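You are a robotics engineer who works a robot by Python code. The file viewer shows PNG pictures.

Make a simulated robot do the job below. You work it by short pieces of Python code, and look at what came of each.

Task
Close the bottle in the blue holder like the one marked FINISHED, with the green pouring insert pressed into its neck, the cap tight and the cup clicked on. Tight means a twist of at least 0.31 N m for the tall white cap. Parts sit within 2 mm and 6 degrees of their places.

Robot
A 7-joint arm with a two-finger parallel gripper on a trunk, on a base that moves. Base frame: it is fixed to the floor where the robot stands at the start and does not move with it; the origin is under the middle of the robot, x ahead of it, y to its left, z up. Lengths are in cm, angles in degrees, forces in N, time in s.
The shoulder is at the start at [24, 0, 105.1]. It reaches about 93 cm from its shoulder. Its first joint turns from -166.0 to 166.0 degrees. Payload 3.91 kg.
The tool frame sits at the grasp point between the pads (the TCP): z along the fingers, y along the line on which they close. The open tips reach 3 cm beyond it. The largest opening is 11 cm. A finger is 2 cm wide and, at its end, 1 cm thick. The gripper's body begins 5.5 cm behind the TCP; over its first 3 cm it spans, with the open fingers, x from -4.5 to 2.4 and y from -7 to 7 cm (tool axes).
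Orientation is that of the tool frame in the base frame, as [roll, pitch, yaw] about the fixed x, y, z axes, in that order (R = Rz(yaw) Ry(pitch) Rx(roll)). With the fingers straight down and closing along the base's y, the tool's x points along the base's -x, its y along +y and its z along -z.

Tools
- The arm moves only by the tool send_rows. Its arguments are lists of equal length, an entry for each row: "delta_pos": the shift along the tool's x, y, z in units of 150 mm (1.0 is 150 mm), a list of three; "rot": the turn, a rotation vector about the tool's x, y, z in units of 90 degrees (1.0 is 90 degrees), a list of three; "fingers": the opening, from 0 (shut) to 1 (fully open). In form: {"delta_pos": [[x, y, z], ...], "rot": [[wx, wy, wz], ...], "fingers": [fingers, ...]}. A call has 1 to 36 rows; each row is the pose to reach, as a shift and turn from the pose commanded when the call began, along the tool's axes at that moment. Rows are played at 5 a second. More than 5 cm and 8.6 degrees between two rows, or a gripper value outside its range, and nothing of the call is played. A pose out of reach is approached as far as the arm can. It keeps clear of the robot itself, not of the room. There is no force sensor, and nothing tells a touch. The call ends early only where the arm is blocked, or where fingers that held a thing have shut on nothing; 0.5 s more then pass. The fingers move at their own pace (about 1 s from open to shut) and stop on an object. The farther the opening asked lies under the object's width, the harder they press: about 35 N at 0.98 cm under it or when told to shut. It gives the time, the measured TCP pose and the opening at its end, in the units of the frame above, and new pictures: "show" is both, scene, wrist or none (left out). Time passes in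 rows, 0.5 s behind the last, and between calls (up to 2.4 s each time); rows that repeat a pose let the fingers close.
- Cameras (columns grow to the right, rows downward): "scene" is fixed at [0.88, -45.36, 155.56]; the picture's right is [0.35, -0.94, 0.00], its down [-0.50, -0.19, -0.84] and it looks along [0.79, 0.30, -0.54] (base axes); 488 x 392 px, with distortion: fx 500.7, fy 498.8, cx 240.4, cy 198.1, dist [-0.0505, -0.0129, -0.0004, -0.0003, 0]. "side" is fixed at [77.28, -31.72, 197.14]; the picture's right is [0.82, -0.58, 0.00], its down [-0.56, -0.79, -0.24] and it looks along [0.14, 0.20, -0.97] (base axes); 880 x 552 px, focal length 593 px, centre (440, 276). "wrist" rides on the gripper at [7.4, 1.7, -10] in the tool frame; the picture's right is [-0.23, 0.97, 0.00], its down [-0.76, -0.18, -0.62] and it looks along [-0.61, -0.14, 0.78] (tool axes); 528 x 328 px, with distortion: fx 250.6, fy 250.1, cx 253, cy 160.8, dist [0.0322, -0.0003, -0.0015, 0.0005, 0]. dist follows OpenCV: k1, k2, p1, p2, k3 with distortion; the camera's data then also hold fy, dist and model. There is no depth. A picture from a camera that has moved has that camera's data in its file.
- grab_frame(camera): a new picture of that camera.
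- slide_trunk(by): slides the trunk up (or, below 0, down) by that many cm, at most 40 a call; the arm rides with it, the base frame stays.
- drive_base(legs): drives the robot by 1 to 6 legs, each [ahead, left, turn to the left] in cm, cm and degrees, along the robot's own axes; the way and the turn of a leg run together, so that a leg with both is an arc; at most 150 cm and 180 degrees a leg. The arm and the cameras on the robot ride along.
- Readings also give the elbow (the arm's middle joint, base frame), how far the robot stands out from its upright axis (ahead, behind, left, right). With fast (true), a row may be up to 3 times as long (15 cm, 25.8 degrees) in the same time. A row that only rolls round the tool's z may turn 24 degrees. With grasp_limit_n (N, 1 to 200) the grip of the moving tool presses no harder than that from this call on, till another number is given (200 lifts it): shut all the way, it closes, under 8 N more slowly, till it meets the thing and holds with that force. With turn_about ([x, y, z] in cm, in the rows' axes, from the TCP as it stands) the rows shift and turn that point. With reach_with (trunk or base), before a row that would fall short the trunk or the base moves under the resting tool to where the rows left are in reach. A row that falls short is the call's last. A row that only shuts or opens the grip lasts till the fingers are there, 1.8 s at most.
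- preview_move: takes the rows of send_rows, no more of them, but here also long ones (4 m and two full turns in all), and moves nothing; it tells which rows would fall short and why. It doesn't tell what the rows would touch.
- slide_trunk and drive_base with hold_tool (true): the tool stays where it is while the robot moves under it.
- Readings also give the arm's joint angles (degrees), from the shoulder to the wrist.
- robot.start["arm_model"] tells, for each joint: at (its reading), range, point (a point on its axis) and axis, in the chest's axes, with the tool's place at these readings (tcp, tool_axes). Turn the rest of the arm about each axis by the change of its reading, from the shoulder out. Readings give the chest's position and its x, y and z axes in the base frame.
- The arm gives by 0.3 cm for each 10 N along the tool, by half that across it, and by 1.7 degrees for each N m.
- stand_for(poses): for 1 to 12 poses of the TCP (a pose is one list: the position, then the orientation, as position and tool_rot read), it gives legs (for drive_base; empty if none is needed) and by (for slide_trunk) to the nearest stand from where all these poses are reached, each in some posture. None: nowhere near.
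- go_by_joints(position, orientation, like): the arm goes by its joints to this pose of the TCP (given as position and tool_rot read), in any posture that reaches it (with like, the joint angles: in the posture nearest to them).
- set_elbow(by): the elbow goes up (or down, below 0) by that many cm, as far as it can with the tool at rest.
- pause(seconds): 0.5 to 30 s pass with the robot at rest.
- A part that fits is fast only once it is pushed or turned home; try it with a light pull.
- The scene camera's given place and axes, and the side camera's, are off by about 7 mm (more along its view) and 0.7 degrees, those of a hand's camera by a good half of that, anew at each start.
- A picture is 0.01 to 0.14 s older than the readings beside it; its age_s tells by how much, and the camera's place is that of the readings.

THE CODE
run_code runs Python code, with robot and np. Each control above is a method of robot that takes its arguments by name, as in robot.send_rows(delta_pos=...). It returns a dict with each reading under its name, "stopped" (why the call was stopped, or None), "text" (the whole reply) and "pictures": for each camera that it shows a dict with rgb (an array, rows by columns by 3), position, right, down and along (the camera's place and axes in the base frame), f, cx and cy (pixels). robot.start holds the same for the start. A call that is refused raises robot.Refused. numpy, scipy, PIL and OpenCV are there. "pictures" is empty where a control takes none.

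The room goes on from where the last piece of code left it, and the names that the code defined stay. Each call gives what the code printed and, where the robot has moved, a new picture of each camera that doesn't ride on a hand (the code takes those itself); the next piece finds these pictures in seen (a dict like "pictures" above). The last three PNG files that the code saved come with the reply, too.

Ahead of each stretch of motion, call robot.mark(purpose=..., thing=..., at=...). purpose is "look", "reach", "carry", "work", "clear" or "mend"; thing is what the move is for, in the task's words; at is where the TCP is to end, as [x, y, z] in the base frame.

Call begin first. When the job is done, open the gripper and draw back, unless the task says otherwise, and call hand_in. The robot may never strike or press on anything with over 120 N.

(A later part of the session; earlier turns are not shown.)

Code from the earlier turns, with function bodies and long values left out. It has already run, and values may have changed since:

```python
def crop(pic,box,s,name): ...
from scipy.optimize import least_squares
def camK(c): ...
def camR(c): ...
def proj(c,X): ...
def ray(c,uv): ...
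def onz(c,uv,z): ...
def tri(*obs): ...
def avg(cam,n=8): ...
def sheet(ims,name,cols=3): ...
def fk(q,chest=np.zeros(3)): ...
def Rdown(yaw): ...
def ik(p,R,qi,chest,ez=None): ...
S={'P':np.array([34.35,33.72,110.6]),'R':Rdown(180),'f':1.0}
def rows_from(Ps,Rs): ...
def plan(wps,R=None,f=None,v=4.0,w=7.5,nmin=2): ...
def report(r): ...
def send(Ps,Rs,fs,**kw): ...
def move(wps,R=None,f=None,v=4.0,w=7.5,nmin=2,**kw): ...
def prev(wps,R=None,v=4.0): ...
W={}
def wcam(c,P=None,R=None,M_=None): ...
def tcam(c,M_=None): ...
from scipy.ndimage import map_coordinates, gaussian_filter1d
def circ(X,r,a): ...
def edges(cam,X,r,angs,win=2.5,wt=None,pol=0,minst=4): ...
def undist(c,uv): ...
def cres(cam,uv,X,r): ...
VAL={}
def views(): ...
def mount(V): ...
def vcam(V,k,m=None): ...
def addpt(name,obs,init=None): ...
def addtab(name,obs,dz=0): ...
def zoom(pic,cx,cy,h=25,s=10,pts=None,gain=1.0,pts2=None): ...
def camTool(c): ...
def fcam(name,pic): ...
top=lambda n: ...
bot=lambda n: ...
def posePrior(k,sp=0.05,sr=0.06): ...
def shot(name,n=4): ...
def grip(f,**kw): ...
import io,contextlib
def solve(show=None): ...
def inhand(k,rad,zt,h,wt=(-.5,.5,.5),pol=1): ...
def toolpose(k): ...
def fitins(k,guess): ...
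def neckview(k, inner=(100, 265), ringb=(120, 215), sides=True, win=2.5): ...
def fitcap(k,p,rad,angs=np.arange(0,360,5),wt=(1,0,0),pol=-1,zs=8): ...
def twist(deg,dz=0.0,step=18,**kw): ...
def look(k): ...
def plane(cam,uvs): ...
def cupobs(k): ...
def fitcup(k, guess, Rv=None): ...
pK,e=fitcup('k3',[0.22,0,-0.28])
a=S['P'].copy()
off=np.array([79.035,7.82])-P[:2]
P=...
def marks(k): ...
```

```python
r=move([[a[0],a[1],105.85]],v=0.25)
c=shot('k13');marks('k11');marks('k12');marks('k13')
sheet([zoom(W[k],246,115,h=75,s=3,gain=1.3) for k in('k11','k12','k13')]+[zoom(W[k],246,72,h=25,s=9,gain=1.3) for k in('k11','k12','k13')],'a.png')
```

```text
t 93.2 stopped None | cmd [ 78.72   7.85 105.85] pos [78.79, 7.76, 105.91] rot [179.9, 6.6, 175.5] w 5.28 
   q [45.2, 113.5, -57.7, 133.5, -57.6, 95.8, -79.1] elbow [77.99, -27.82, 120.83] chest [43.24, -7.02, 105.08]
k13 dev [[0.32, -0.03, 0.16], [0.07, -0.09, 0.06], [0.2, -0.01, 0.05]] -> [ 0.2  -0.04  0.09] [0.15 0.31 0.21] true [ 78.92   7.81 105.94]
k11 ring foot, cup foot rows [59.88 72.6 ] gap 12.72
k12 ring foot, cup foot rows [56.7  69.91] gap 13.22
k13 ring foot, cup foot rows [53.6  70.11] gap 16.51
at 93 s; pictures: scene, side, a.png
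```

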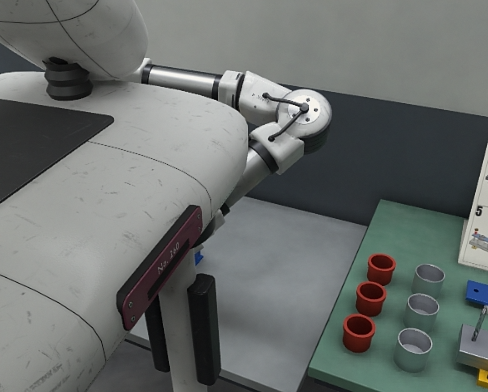

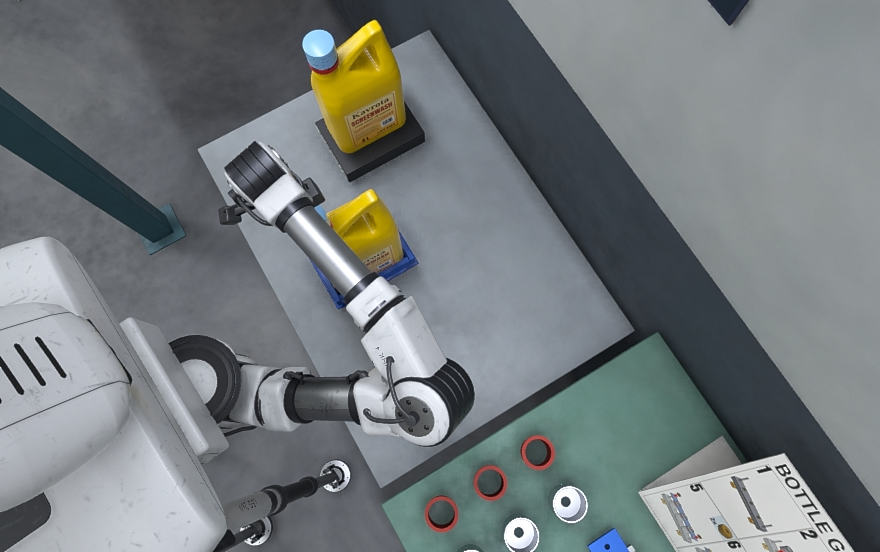

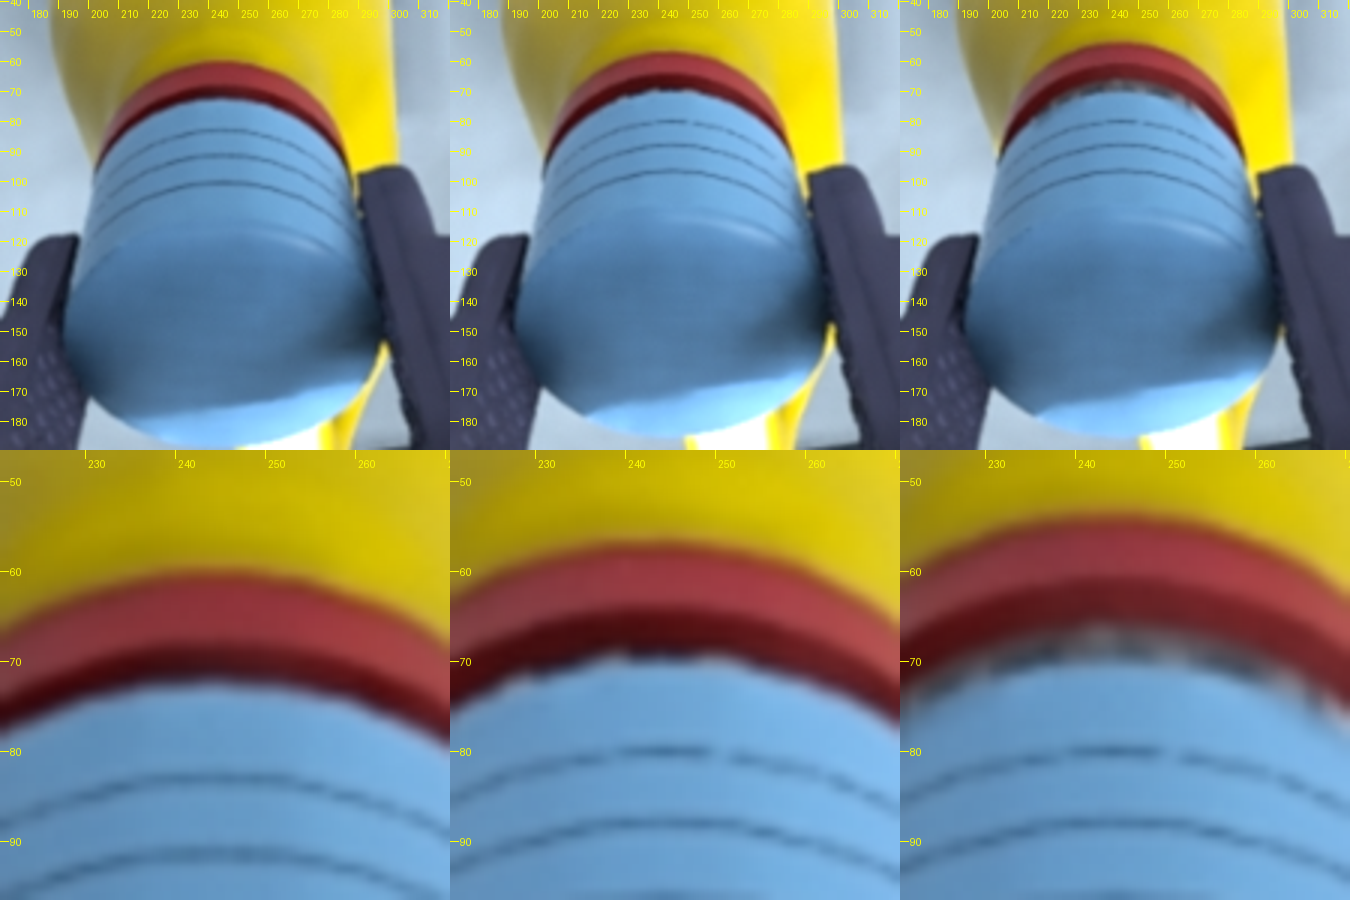

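```python
def edge1(v,lo,hi,sg):
    d=sg*gaussian_filter1d(v,0.8,order=1);j=lo+d[lo:hi].argmax();return j+0.5*(d[j-1]-d[j+1])/(d[j-1]-2*d[j]+d[j+1])
def dip(v,lo,hi):
    d=gaussian_filter1d(v,0.8,order=2);j=lo+d[lo:hi].argmax();return j+0.5*(d[j-1]-d[j+1])/(d[j-1]-2*d[j]+d[j+1])
for k in['k3','k4','k5','k6','k7','k8','k9','k10','k11','k12','k13']:
    g=W[k]['rgb'][...,1]
    le=np.mean([edge1(g[v],165,192,-1) for v in range(128,142)]);ri=np.mean([edge1(g[v],304,325,1) for v in range(104,115)])
    col=g[:,232:256].mean(1)
    print(k,'w',W[k]['read']['gripper_width'],'fingers',round(le,2),round(ri,2),round(ri-le,2),'lines',np.array([dip(col,77,85),dip(col,86,94),dip(col,95,103)]),'far',round(edge1(W[k]['rgb'][:,222:232,0].mean(1),176,191,1),2))
for k in['k6','k7','k8','k10','k11','k12','k13']:
    with contextlib.redirect_stdout(io.StringIO()): P,R,e=neckview(k,inner=None,ringb=(105,225),sides=None)
    cam=wcam(W[k],P,R);X=VAL['ring3'];z0=1.55+{'k8':.45,'k12':.2,'k13':.65}.get(k,0)
    e2=edges(cam,X+[0,0,z0],2.64,np.arange(105,225,4),win=2.5,wt=(0,0,1),pol=-1)
    s=least_squares(lambda p:cres(cam,e2,X+[0,p[0],p[1]],2.64),[0,z0],loss='soft_l1',f_scale=.2);print(k,'tool',P,'cup foot dy, dz over ring foot',s.x)
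sheet([zoom(W[k],246,125,h=75,s=4,gain=1.8) for k in('k10','k11')]+[zoom(W[k],246,125,h=75,s=4,gain=1.8) for k in('k12','k13')],'a.png',2)
```

```text
k3 w 5.27 fingers 183.63 313.14 129.51 lines [80.05 88.03 96.85] far 186.01
k4 w 5.26 fingers 175.57 312.77 137.2 lines [80.08 88.06 96.92] far 177.22
k5 w 5.26 fingers 175.57 312.77 137.19 lines [80.08 88.05 96.92] far 181.58
k6 w 5.23 fingers 175.7 312.63 136.93 lines [80.09 88.06 96.93] far 181.15
k7 w 5.23 fingers 175.7 312.61 136.92 lines [80.3  88.46 97.31] far 181.7
k8 w 5.23 fingers 175.75 312.59 136.84 lines [80.76 88.87 97.83] far 182.18
k9 w 5.23 fingers 175.74 312.58 136.84 lines [80.76 88.87 97.83] far 167.75
k10 w 5.23 fingers 175.56 312.79 137.24 lines [81.35 89.86 98.95] far 172.6
k11 w 5.31 fingers 175.19 313.31 138.12 lines [ 83.27  91.78 100.84] far 178.33
k12 w 5.28 fingers 175.28 313.21 137.93 lines [80.32 88.17 96.99] far 172.72
k13 w 5.28 fingers 175.28 313.21 137.93 lines [80.3  88.17 97.  ] far 182.47
k6 tool [ 79.03   7.82 105.12] cup foot dy, dz over ring foot [-0.    1.38]
k7 tool [ 79.05   7.81 105.06] cup foot dy, dz over ring foot [-0.01  1.42]
k8 tool [ 79.04   7.83 105.53] cup foot dy, dz over ring foot [0.01 1.82]
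k10 tool [ 79.05   7.8  104.96] cup foot dy, dz over ring foot [-0.01  1.43]
k11 tool [ 79.06   7.79 104.78] cup foot dy, dz over ring foot [-0.01  1.44]
k12 tool [ 79.     7.89 105.46] cup foot dy, dz over ring foot [0.04 1.65]
k13 tool [ 78.96   7.84 105.94] cup foot dy, dz over ring foot [0.   2.06]
at 93 s; pictures: a.png
```

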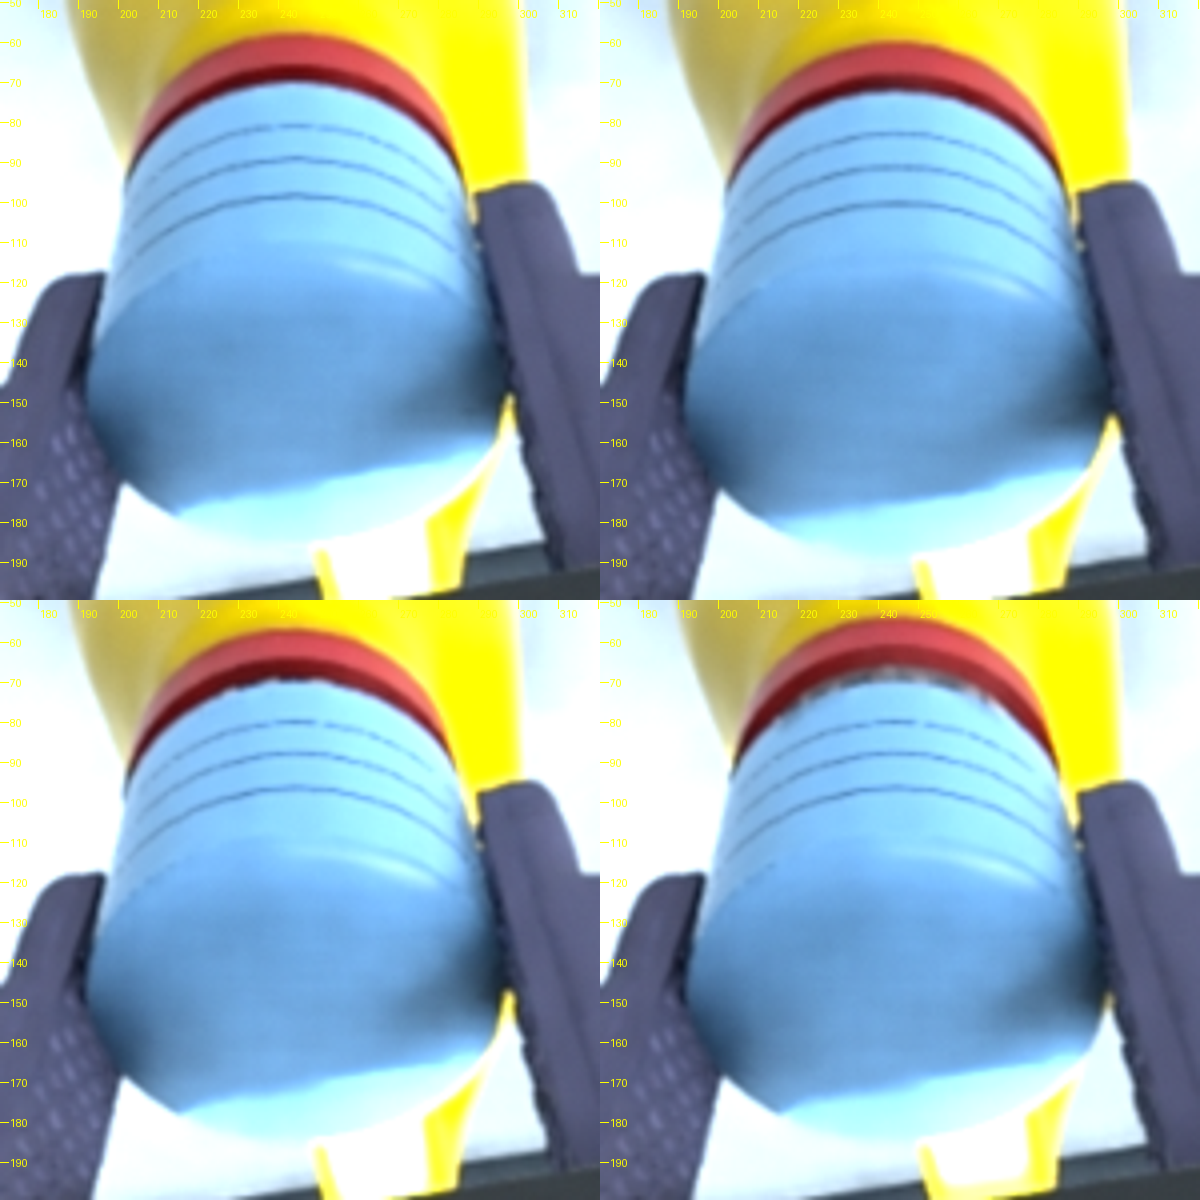

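```python
for k in('i6','i7','i8'):
    g=W[k]['rgb'][:,240:249].mean(1);print(k,edge1(g[:,1],54,64,-1).round(2),edge1(g[:,0],85,93,-1).round(2))
def cupstate(k,z0=1.5):
    with contextlib.redirect_stdout(io.StringIO()): P,R,e=neckview(k,inner=None,ringb=(105,225),sides=None)
    cam=wcam(W[k],P,R);X=VAL['ring3']
    e2=edges(cam,X+[0,0,z0],2.64,np.arange(105,225,4),win=3,wt=(0,0,1),pol=-1)
    s=least_squares(lambda p:cres(cam,e2,X+[0,p[0],p[1]],2.64),[0,z0],loss='soft_l1',f_scale=.2)
    g=W[k]['rgb'][...,1];col=g[:,232:256].mean(1)
    le=np.mean([edge1(g[v],165,192,-1) for v in range(128,142)]);ri=np.mean([edge1(g[v],304,325,1) for v in range(104,115)])
    with np.printoptions(precision=3): print(k,'tool',P,'cup foot dy,dz',s.x,'lines',np.array([dip(col,76,85),dip(col,85,94),dip(col,94,104)]),'span',round(ri-le,2))
    return P
robot.mark(purpose='work',thing='cup',at=[79.0,7.8,105.2])
r=move([[a[0],a[1],108.2]],v=1.0,grasp_limit_n=34)
c=shot('k14');P,R,e=neckview('k14',inner=None,ringb=(115,215),sides=np.r_[np.arange(85,105,3),np.arange(-130,-105,3)])
off=np.array([78.98,7.82])-P[:2];print('off',off)
if np.abs(off).max()<0.15 and r['gripper_width']>5:
    r=move([[a[0]+off[0]*.6,a[1]+off[1]*.6,107.2],[a[0],a[1],105.3],[a[0]+0.09,a[1],103.3]],v=0.4)
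    c=shot('k15');cupstate('k15')
    sheet([zoom(W[k],246,115,h=75,s=3,gain=1.3) for k in('k10','k14','k15')]+[zoom(W[k],246,72,h=25,s=9,gain=1.3) for k in('k10','k14','k15')],'a.png')
```

```text
i6 59.65 88.88
i7 59.68 89.06
i8 59.7 88.92
t 94.4 stopped None | cmd [ 78.72   7.85 108.2 ] pos [78.87, 7.82, 108.09] rot [-180.0, 6.6, 175.5] w 5.21 
   q [45.1, 114.5, -55.1, 131.0, -55.3, 98.0, -80.0] elbow [78.0, -27.61, 122.06] chest [43.23, -7.02, 105.08]
k14 dev [[0.24, 0.04, 0.09], [0.15, -0.03, -0.11], [0.18, -0.03, -0.09]] -> [ 0.19 -0.01 -0.04] [0.1  0.33 0.25] true [ 78.91   7.85 108.16]
k14 seen dev [ 0.23 -0.03 -0.03] tool [ 78.95   7.82 108.17] neck in tool [0.36 0.01 6.01] rms 0.11 [25, 16]
off [ 0.03 -0.  ]
t 97.6 stopped None | cmd [ 78.81   7.85 103.3 ] pos [78.88, 7.75, 104.8] rot [-180.0, 7.3, 175.5] w 5.26 
   q [43.1, 110.1, -58.6, 134.6, -60.8, 97.8, -77.0] elbow [79.73, -27.59, 119.33] chest [43.08, -7.2, 105.01]
k15 dev [[0.21, 0.01, 1.64], [0.07, -0.1, 1.5], [0.39, 0.05, 1.44]] -> [ 0.22 -0.02  1.53] [-0.01 -0.37  0.16] true [ 79.03   7.84 104.83]
k15 tool [ 79.072   7.803 104.836] cup foot dy,dz [-0.012  1.432] lines [82.251 90.817 99.915] span 136.97
at 98 s; pictures: scene, side, a.png
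```

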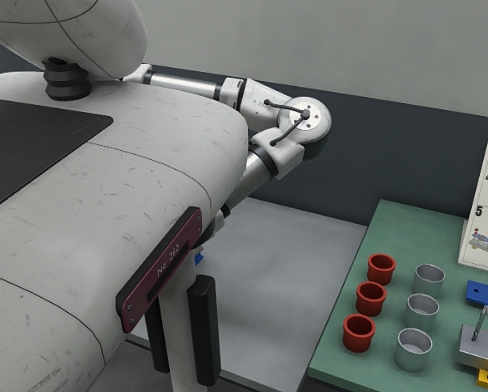

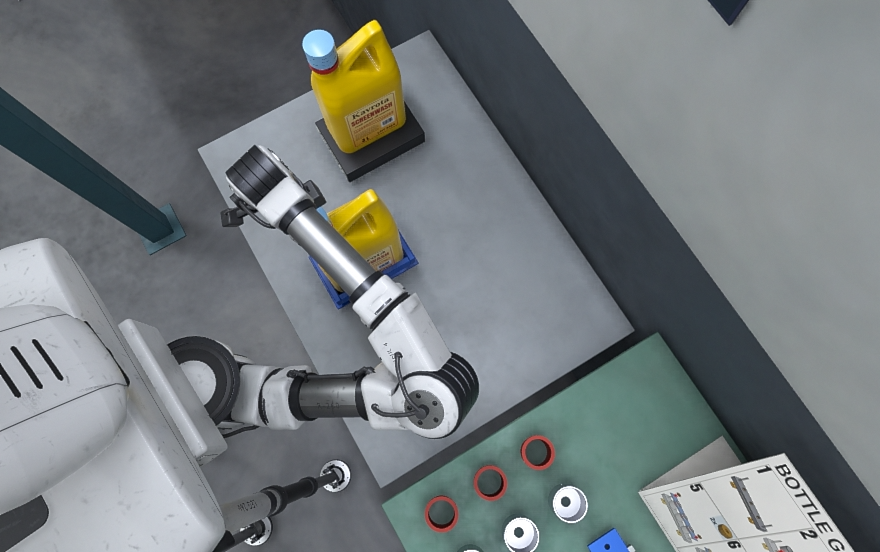

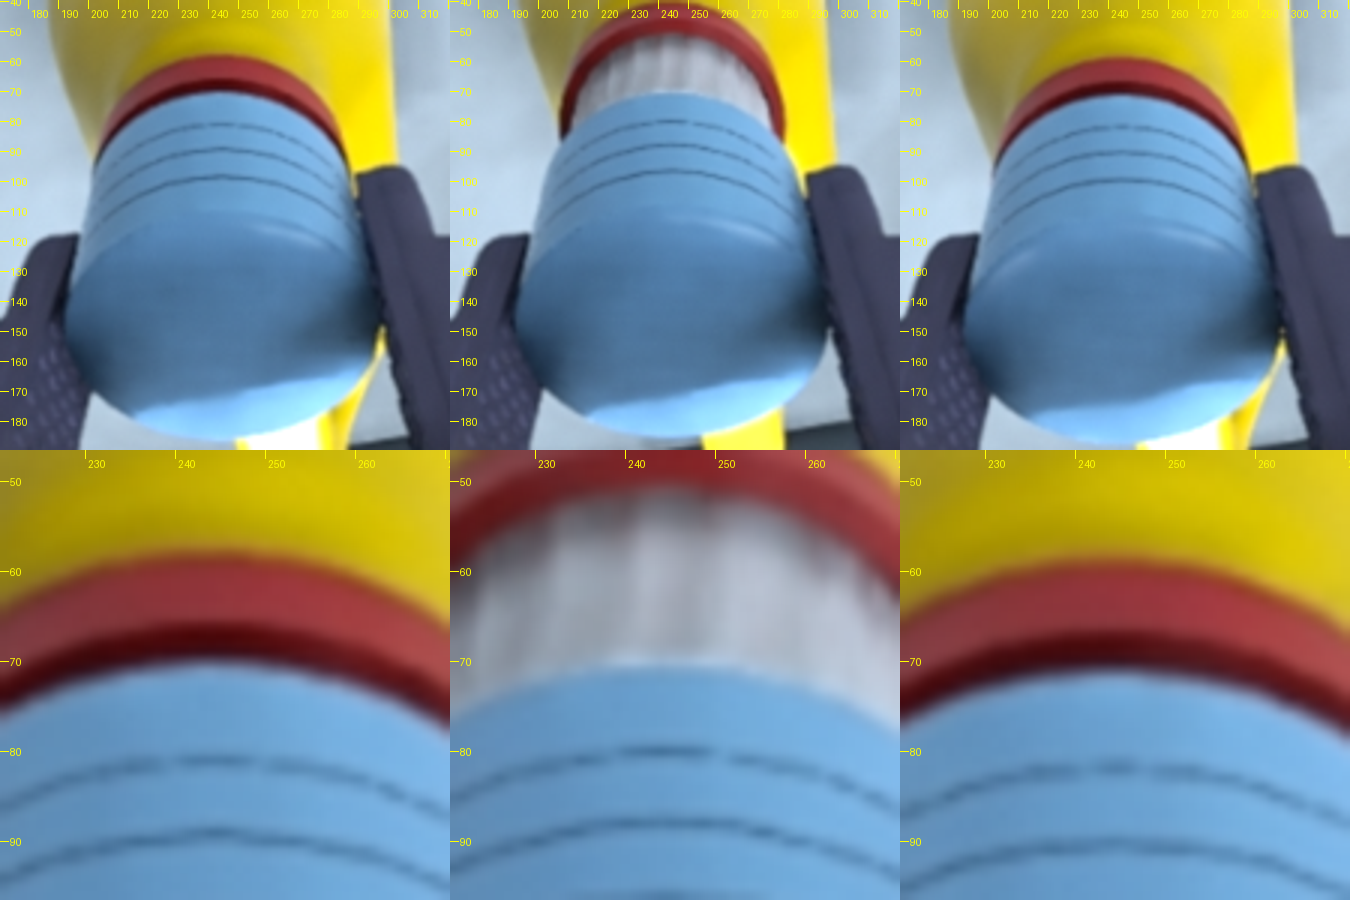

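```python
def cupdz(k,z0=1.5):
    with contextlib.redirect_stdout(io.StringIO()): P,R,e=neckview(k,inner=None,ringb=(105,225),sides=None)
    cam=wcam(W[k],P,R);X=VAL['ring3']
    e2=edges(cam,X+[0,0,z0],2.64,np.arange(105,225,4),win=3,wt=(0,0,1),pol=-1)
    return least_squares(lambda p:cres(cam,e2,X+[0,p[0],p[1]],2.64),[0,z0],loss='soft_l1',f_scale=.2).x[1]
r=move([[a[0]+0.04,a[1],104.62]],v=0.6)
c=shot('p0');P=cupstate('p0');zs=P[2];c['sc']=avg('scene',6)
for i,dz in enumerate([0.02,0.1,0.18]):
    r=send([np.array([a[0]+0.04,a[1],zs+dz])],[S['R']],[0.0])
    k='p%d'%(i+1);c=shot(k);cupstate(k);c['sc']=avg('scene',6)
    if cupdz(k)>1.48: print('lifted');break
```

```text
t 98.6 stopped None | cmd [ 78.76   7.85 104.62] pos [78.89, 7.75, 104.79] rot [-180.0, 7.2, 175.5] w 5.21 
   q [43.2, 110.2, -58.2, 134.7, -60.4, 97.9, -76.9] elbow [79.29, -27.42, 119.19] chest [43.18, -7.02, 104.96]
p0 dev [[0.26, 0.0, 0.31], [0.13, -0.1, 0.17], [0.25, -0.01, 0.27]] -> [ 0.21 -0.04  0.25] [-0.01 -0.29  0.18] true [ 78.97   7.82 104.87]
p0 tool [ 79.055   7.808 104.877] cup foot dy,dz [-0.013  1.439] lines [82.424 90.921 99.993] span 136.68
t 99.0 stopped None | cmd [ 78.76   7.85 104.9 ] pos [78.89, 7.75, 104.79] rot [-180.0, 7.2, 175.5] w 5.21 
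   q [43.2, 110.2, -58.2, 134.7, -60.4, 97.9, -76.9] elbow [79.29, -27.42, 119.19] chest [43.21, -7.02, 104.96]
p1 dev [[0.26, 0.01, 0.03], [0.13, -0.1, -0.11], [0.25, -0.01, -0.01]] -> [ 0.21 -0.03 -0.03] [-0.02 -0.29  0.18] true [ 78.97   7.82 104.87]
p1 tool [ 79.057   7.81  104.874] cup foot dy,dz [-0.011  1.443] lines [ 82.412  90.914 100.003] span 136.68
t 99.5 stopped None | cmd [ 78.76   7.85 104.98] pos [78.89, 7.75, 104.79] rot [-180.0, 7.2, 175.5] w 5.21 
   q [43.3, 110.2, -58.1, 134.8, -60.4, 97.9, -76.9] elbow [79.65, -27.68, 119.34] chest [43.25, -7.13, 105.06]
p2 dev [[0.27, -0.0, -0.05], [0.13, -0.1, -0.19], [0.22, -0.05, -0.08]] -> [ 0.21 -0.05 -0.1 ] [ 0.   -0.32  0.18] true [ 78.97   7.8  104.87]
p2 tool [ 79.053   7.808 104.878] cup foot dy,dz [-0.013  1.439] lines [82.403 90.917 99.996] span 136.68
t 99.9 stopped None | cmd [ 78.76   7.85 105.06] pos [78.89, 7.75, 104.79] rot [-180.0, 7.2, 175.5] w 5.21 
   q [43.2, 110.1, -58.2, 134.7, -60.4, 97.9, -76.9] elbow [79.65, -27.68, 119.34] chest [43.22, -7.13, 105.07]
p3 dev [[0.21, 0.06, -0.15], [0.13, -0.1, -0.27], [0.25, -0.01, -0.18]] -> [ 0.2  -0.02 -0.2 ] [ 0.04 -0.23  0.18] true [ 78.96   7.84 104.86]
p3 tool [ 79.064   7.804 104.862] cup foot dy,dz [-0.012  1.444] lines [82.398 90.912 99.981] span 136.69
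at 100 s; pictures: scene, side
```

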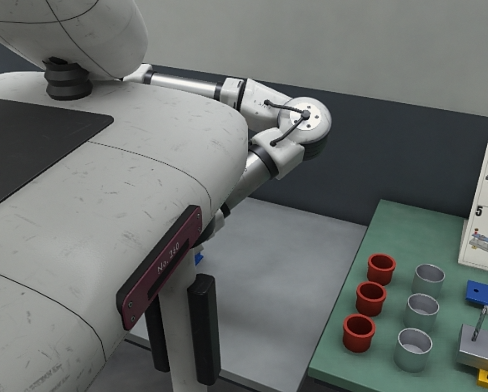

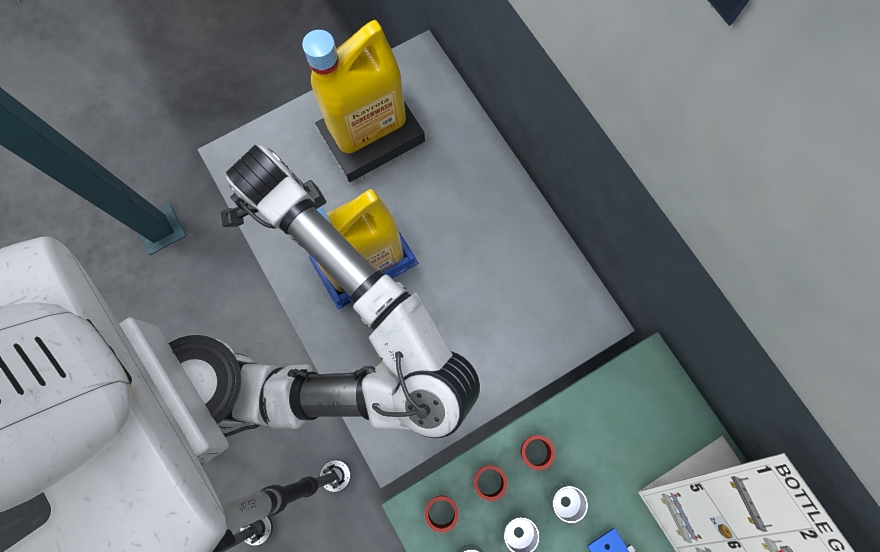

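```python
robot.mark(purpose='clear',thing='cup',at=[82,-14,112])
p=S['P']-[0,0,0.25]
r=send([p,p],[S['R']]*2,[0.8,0.8],grasp_limit_n=200)
c=shot('p4');cupstate('p4')
wp=[[78.8,7.6,109.5],[79.5,2,112],[82,-14,112]]
if cupdz('p4')<1.5 and 'every row' in prev(wp):
    r=move(wp,f=1.0)
    c=shot('e1');crop(c,(0,0,528,328),2,'b.png')
    sd5=avg('side');cam=fcam('side',sd5);ft=VAL['ring3']+[0,0,5.1]
    e1=edges(cam,ft,2.65,np.arange(0,360,8),win=1.5,wt=(0,0,1),pol=-1)
    e2=edges(cam,ft-[0,0,5.1],2.68,np.arange(205,330,6),win=1.5,wt=(0,1,0),pol=1)
    s=least_squares(lambda p:np.r_[cres(cam,e1,np.r_[p[:2],ft[2]],p[3]),cres(cam,e2,np.r_[p[:2],ft[2]-p[2]],2.68)],np.r_[ft[:2],5.1,2.65],loss='soft_l1',f_scale=.2);print(s.x)
    sheet([zoom(cam,320,52,h=30,s=10),zoom(cam,315,225,h=30,s=10)],'a.png',2)
```

```text
t 100.8 stopped None | cmd [ 78.76   7.85 104.81] pos [78.99, 7.93, 104.82] rot [-180.0, 6.7, 175.5] w 8.84 
   q [42.9, 110.2, -58.6, 134.5, -60.2, 97.9, -76.9] elbow [79.55, -27.48, 119.42] chest [43.21, -7.14, 105.08]
p4 dev [[0.39, 0.16, 0.1], [0.23, 0.08, 0.01], [0.23, 0.08, -0.04]] -> [0.28 0.11 0.03] [-0.13  0.2   0.24] true [ 79.04   7.96 104.83]
p4 tool [ 79.034   7.924 104.835] cup foot dy,dz [-0.015  1.437] lines [ 84.05   92.242 101.302] span 127.49
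9 every row is in reach
t 103.1 stopped None | cmd [ 82. -14. 112.] pos [82.52, -13.73, 112.35] rot [179.9, 6.7, 175.6] w 10.99 
   q [84.7, 109.7, -48.7, 125.9, -54.0, 104.4, -121.6] elbow [58.86, -39.9, 119.41] chest [43.22, -7.13, 105.09]
e1 dev [[0.49, 0.4, 0.41], [0.52, 0.27, 0.35], [0.5, 0.28, 0.27]] -> [0.5  0.32 0.34] [-0.01  0.24  0.32] true [ 82.5  -13.68 112.34]
[79.28  7.75  5.04  2.66]
at 103 s; pictures: scene, side, b.png, a.png
```

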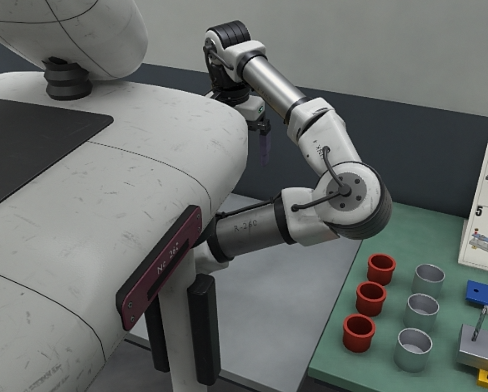

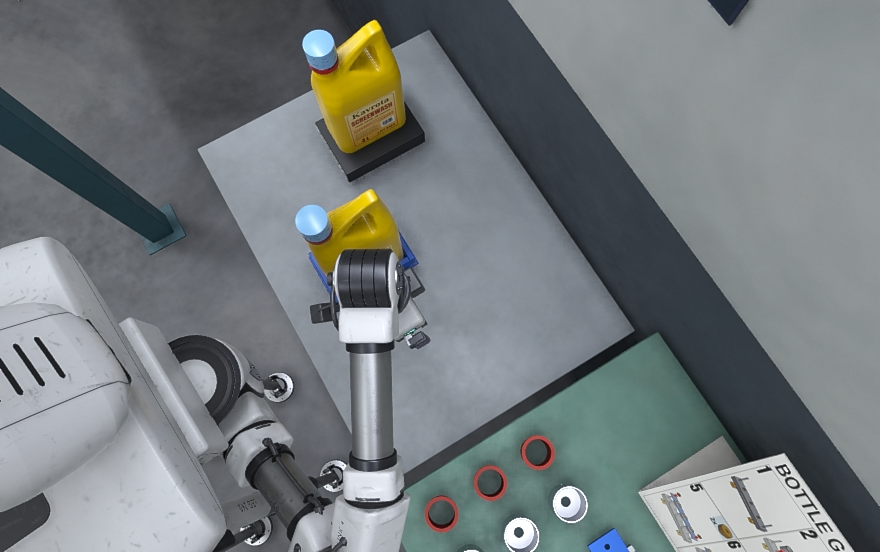

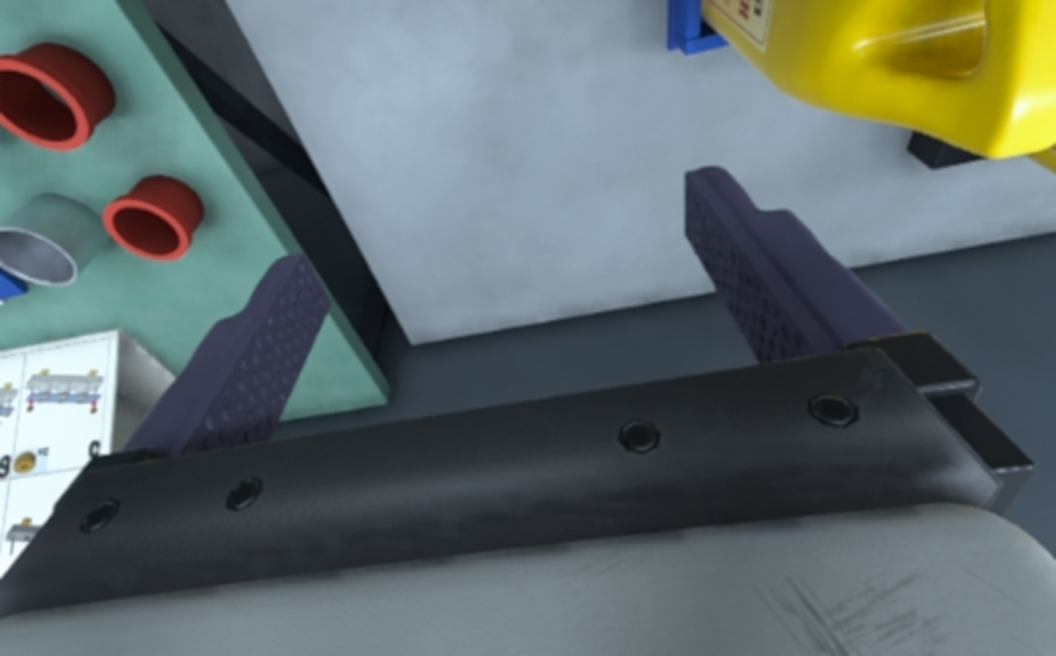

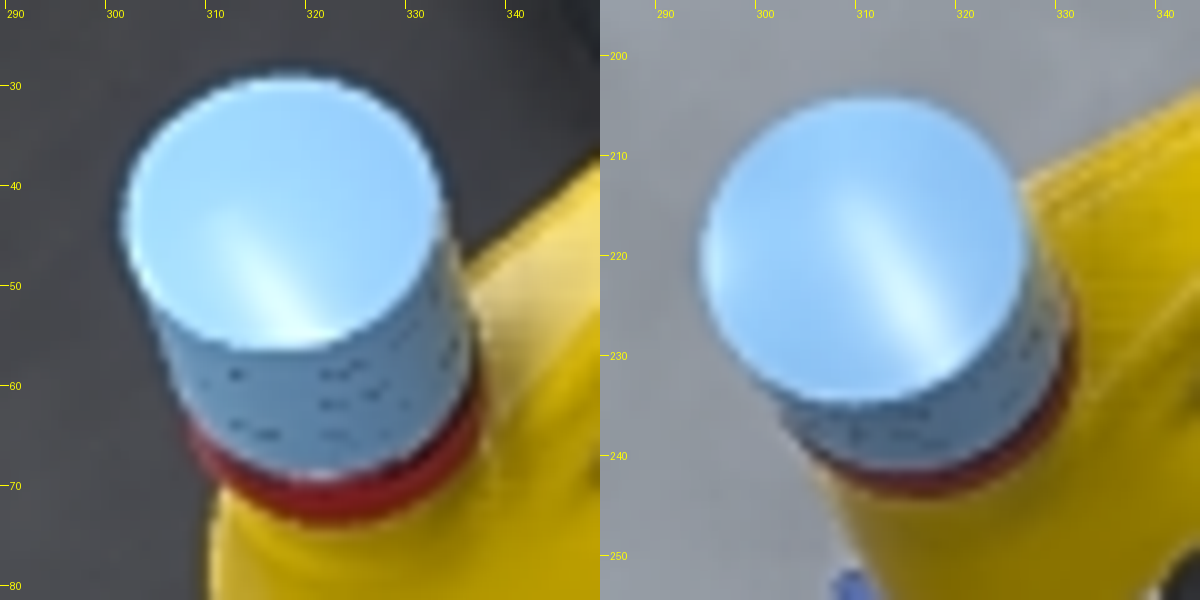

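Request:
hand_in()

```text
Handed in.
```

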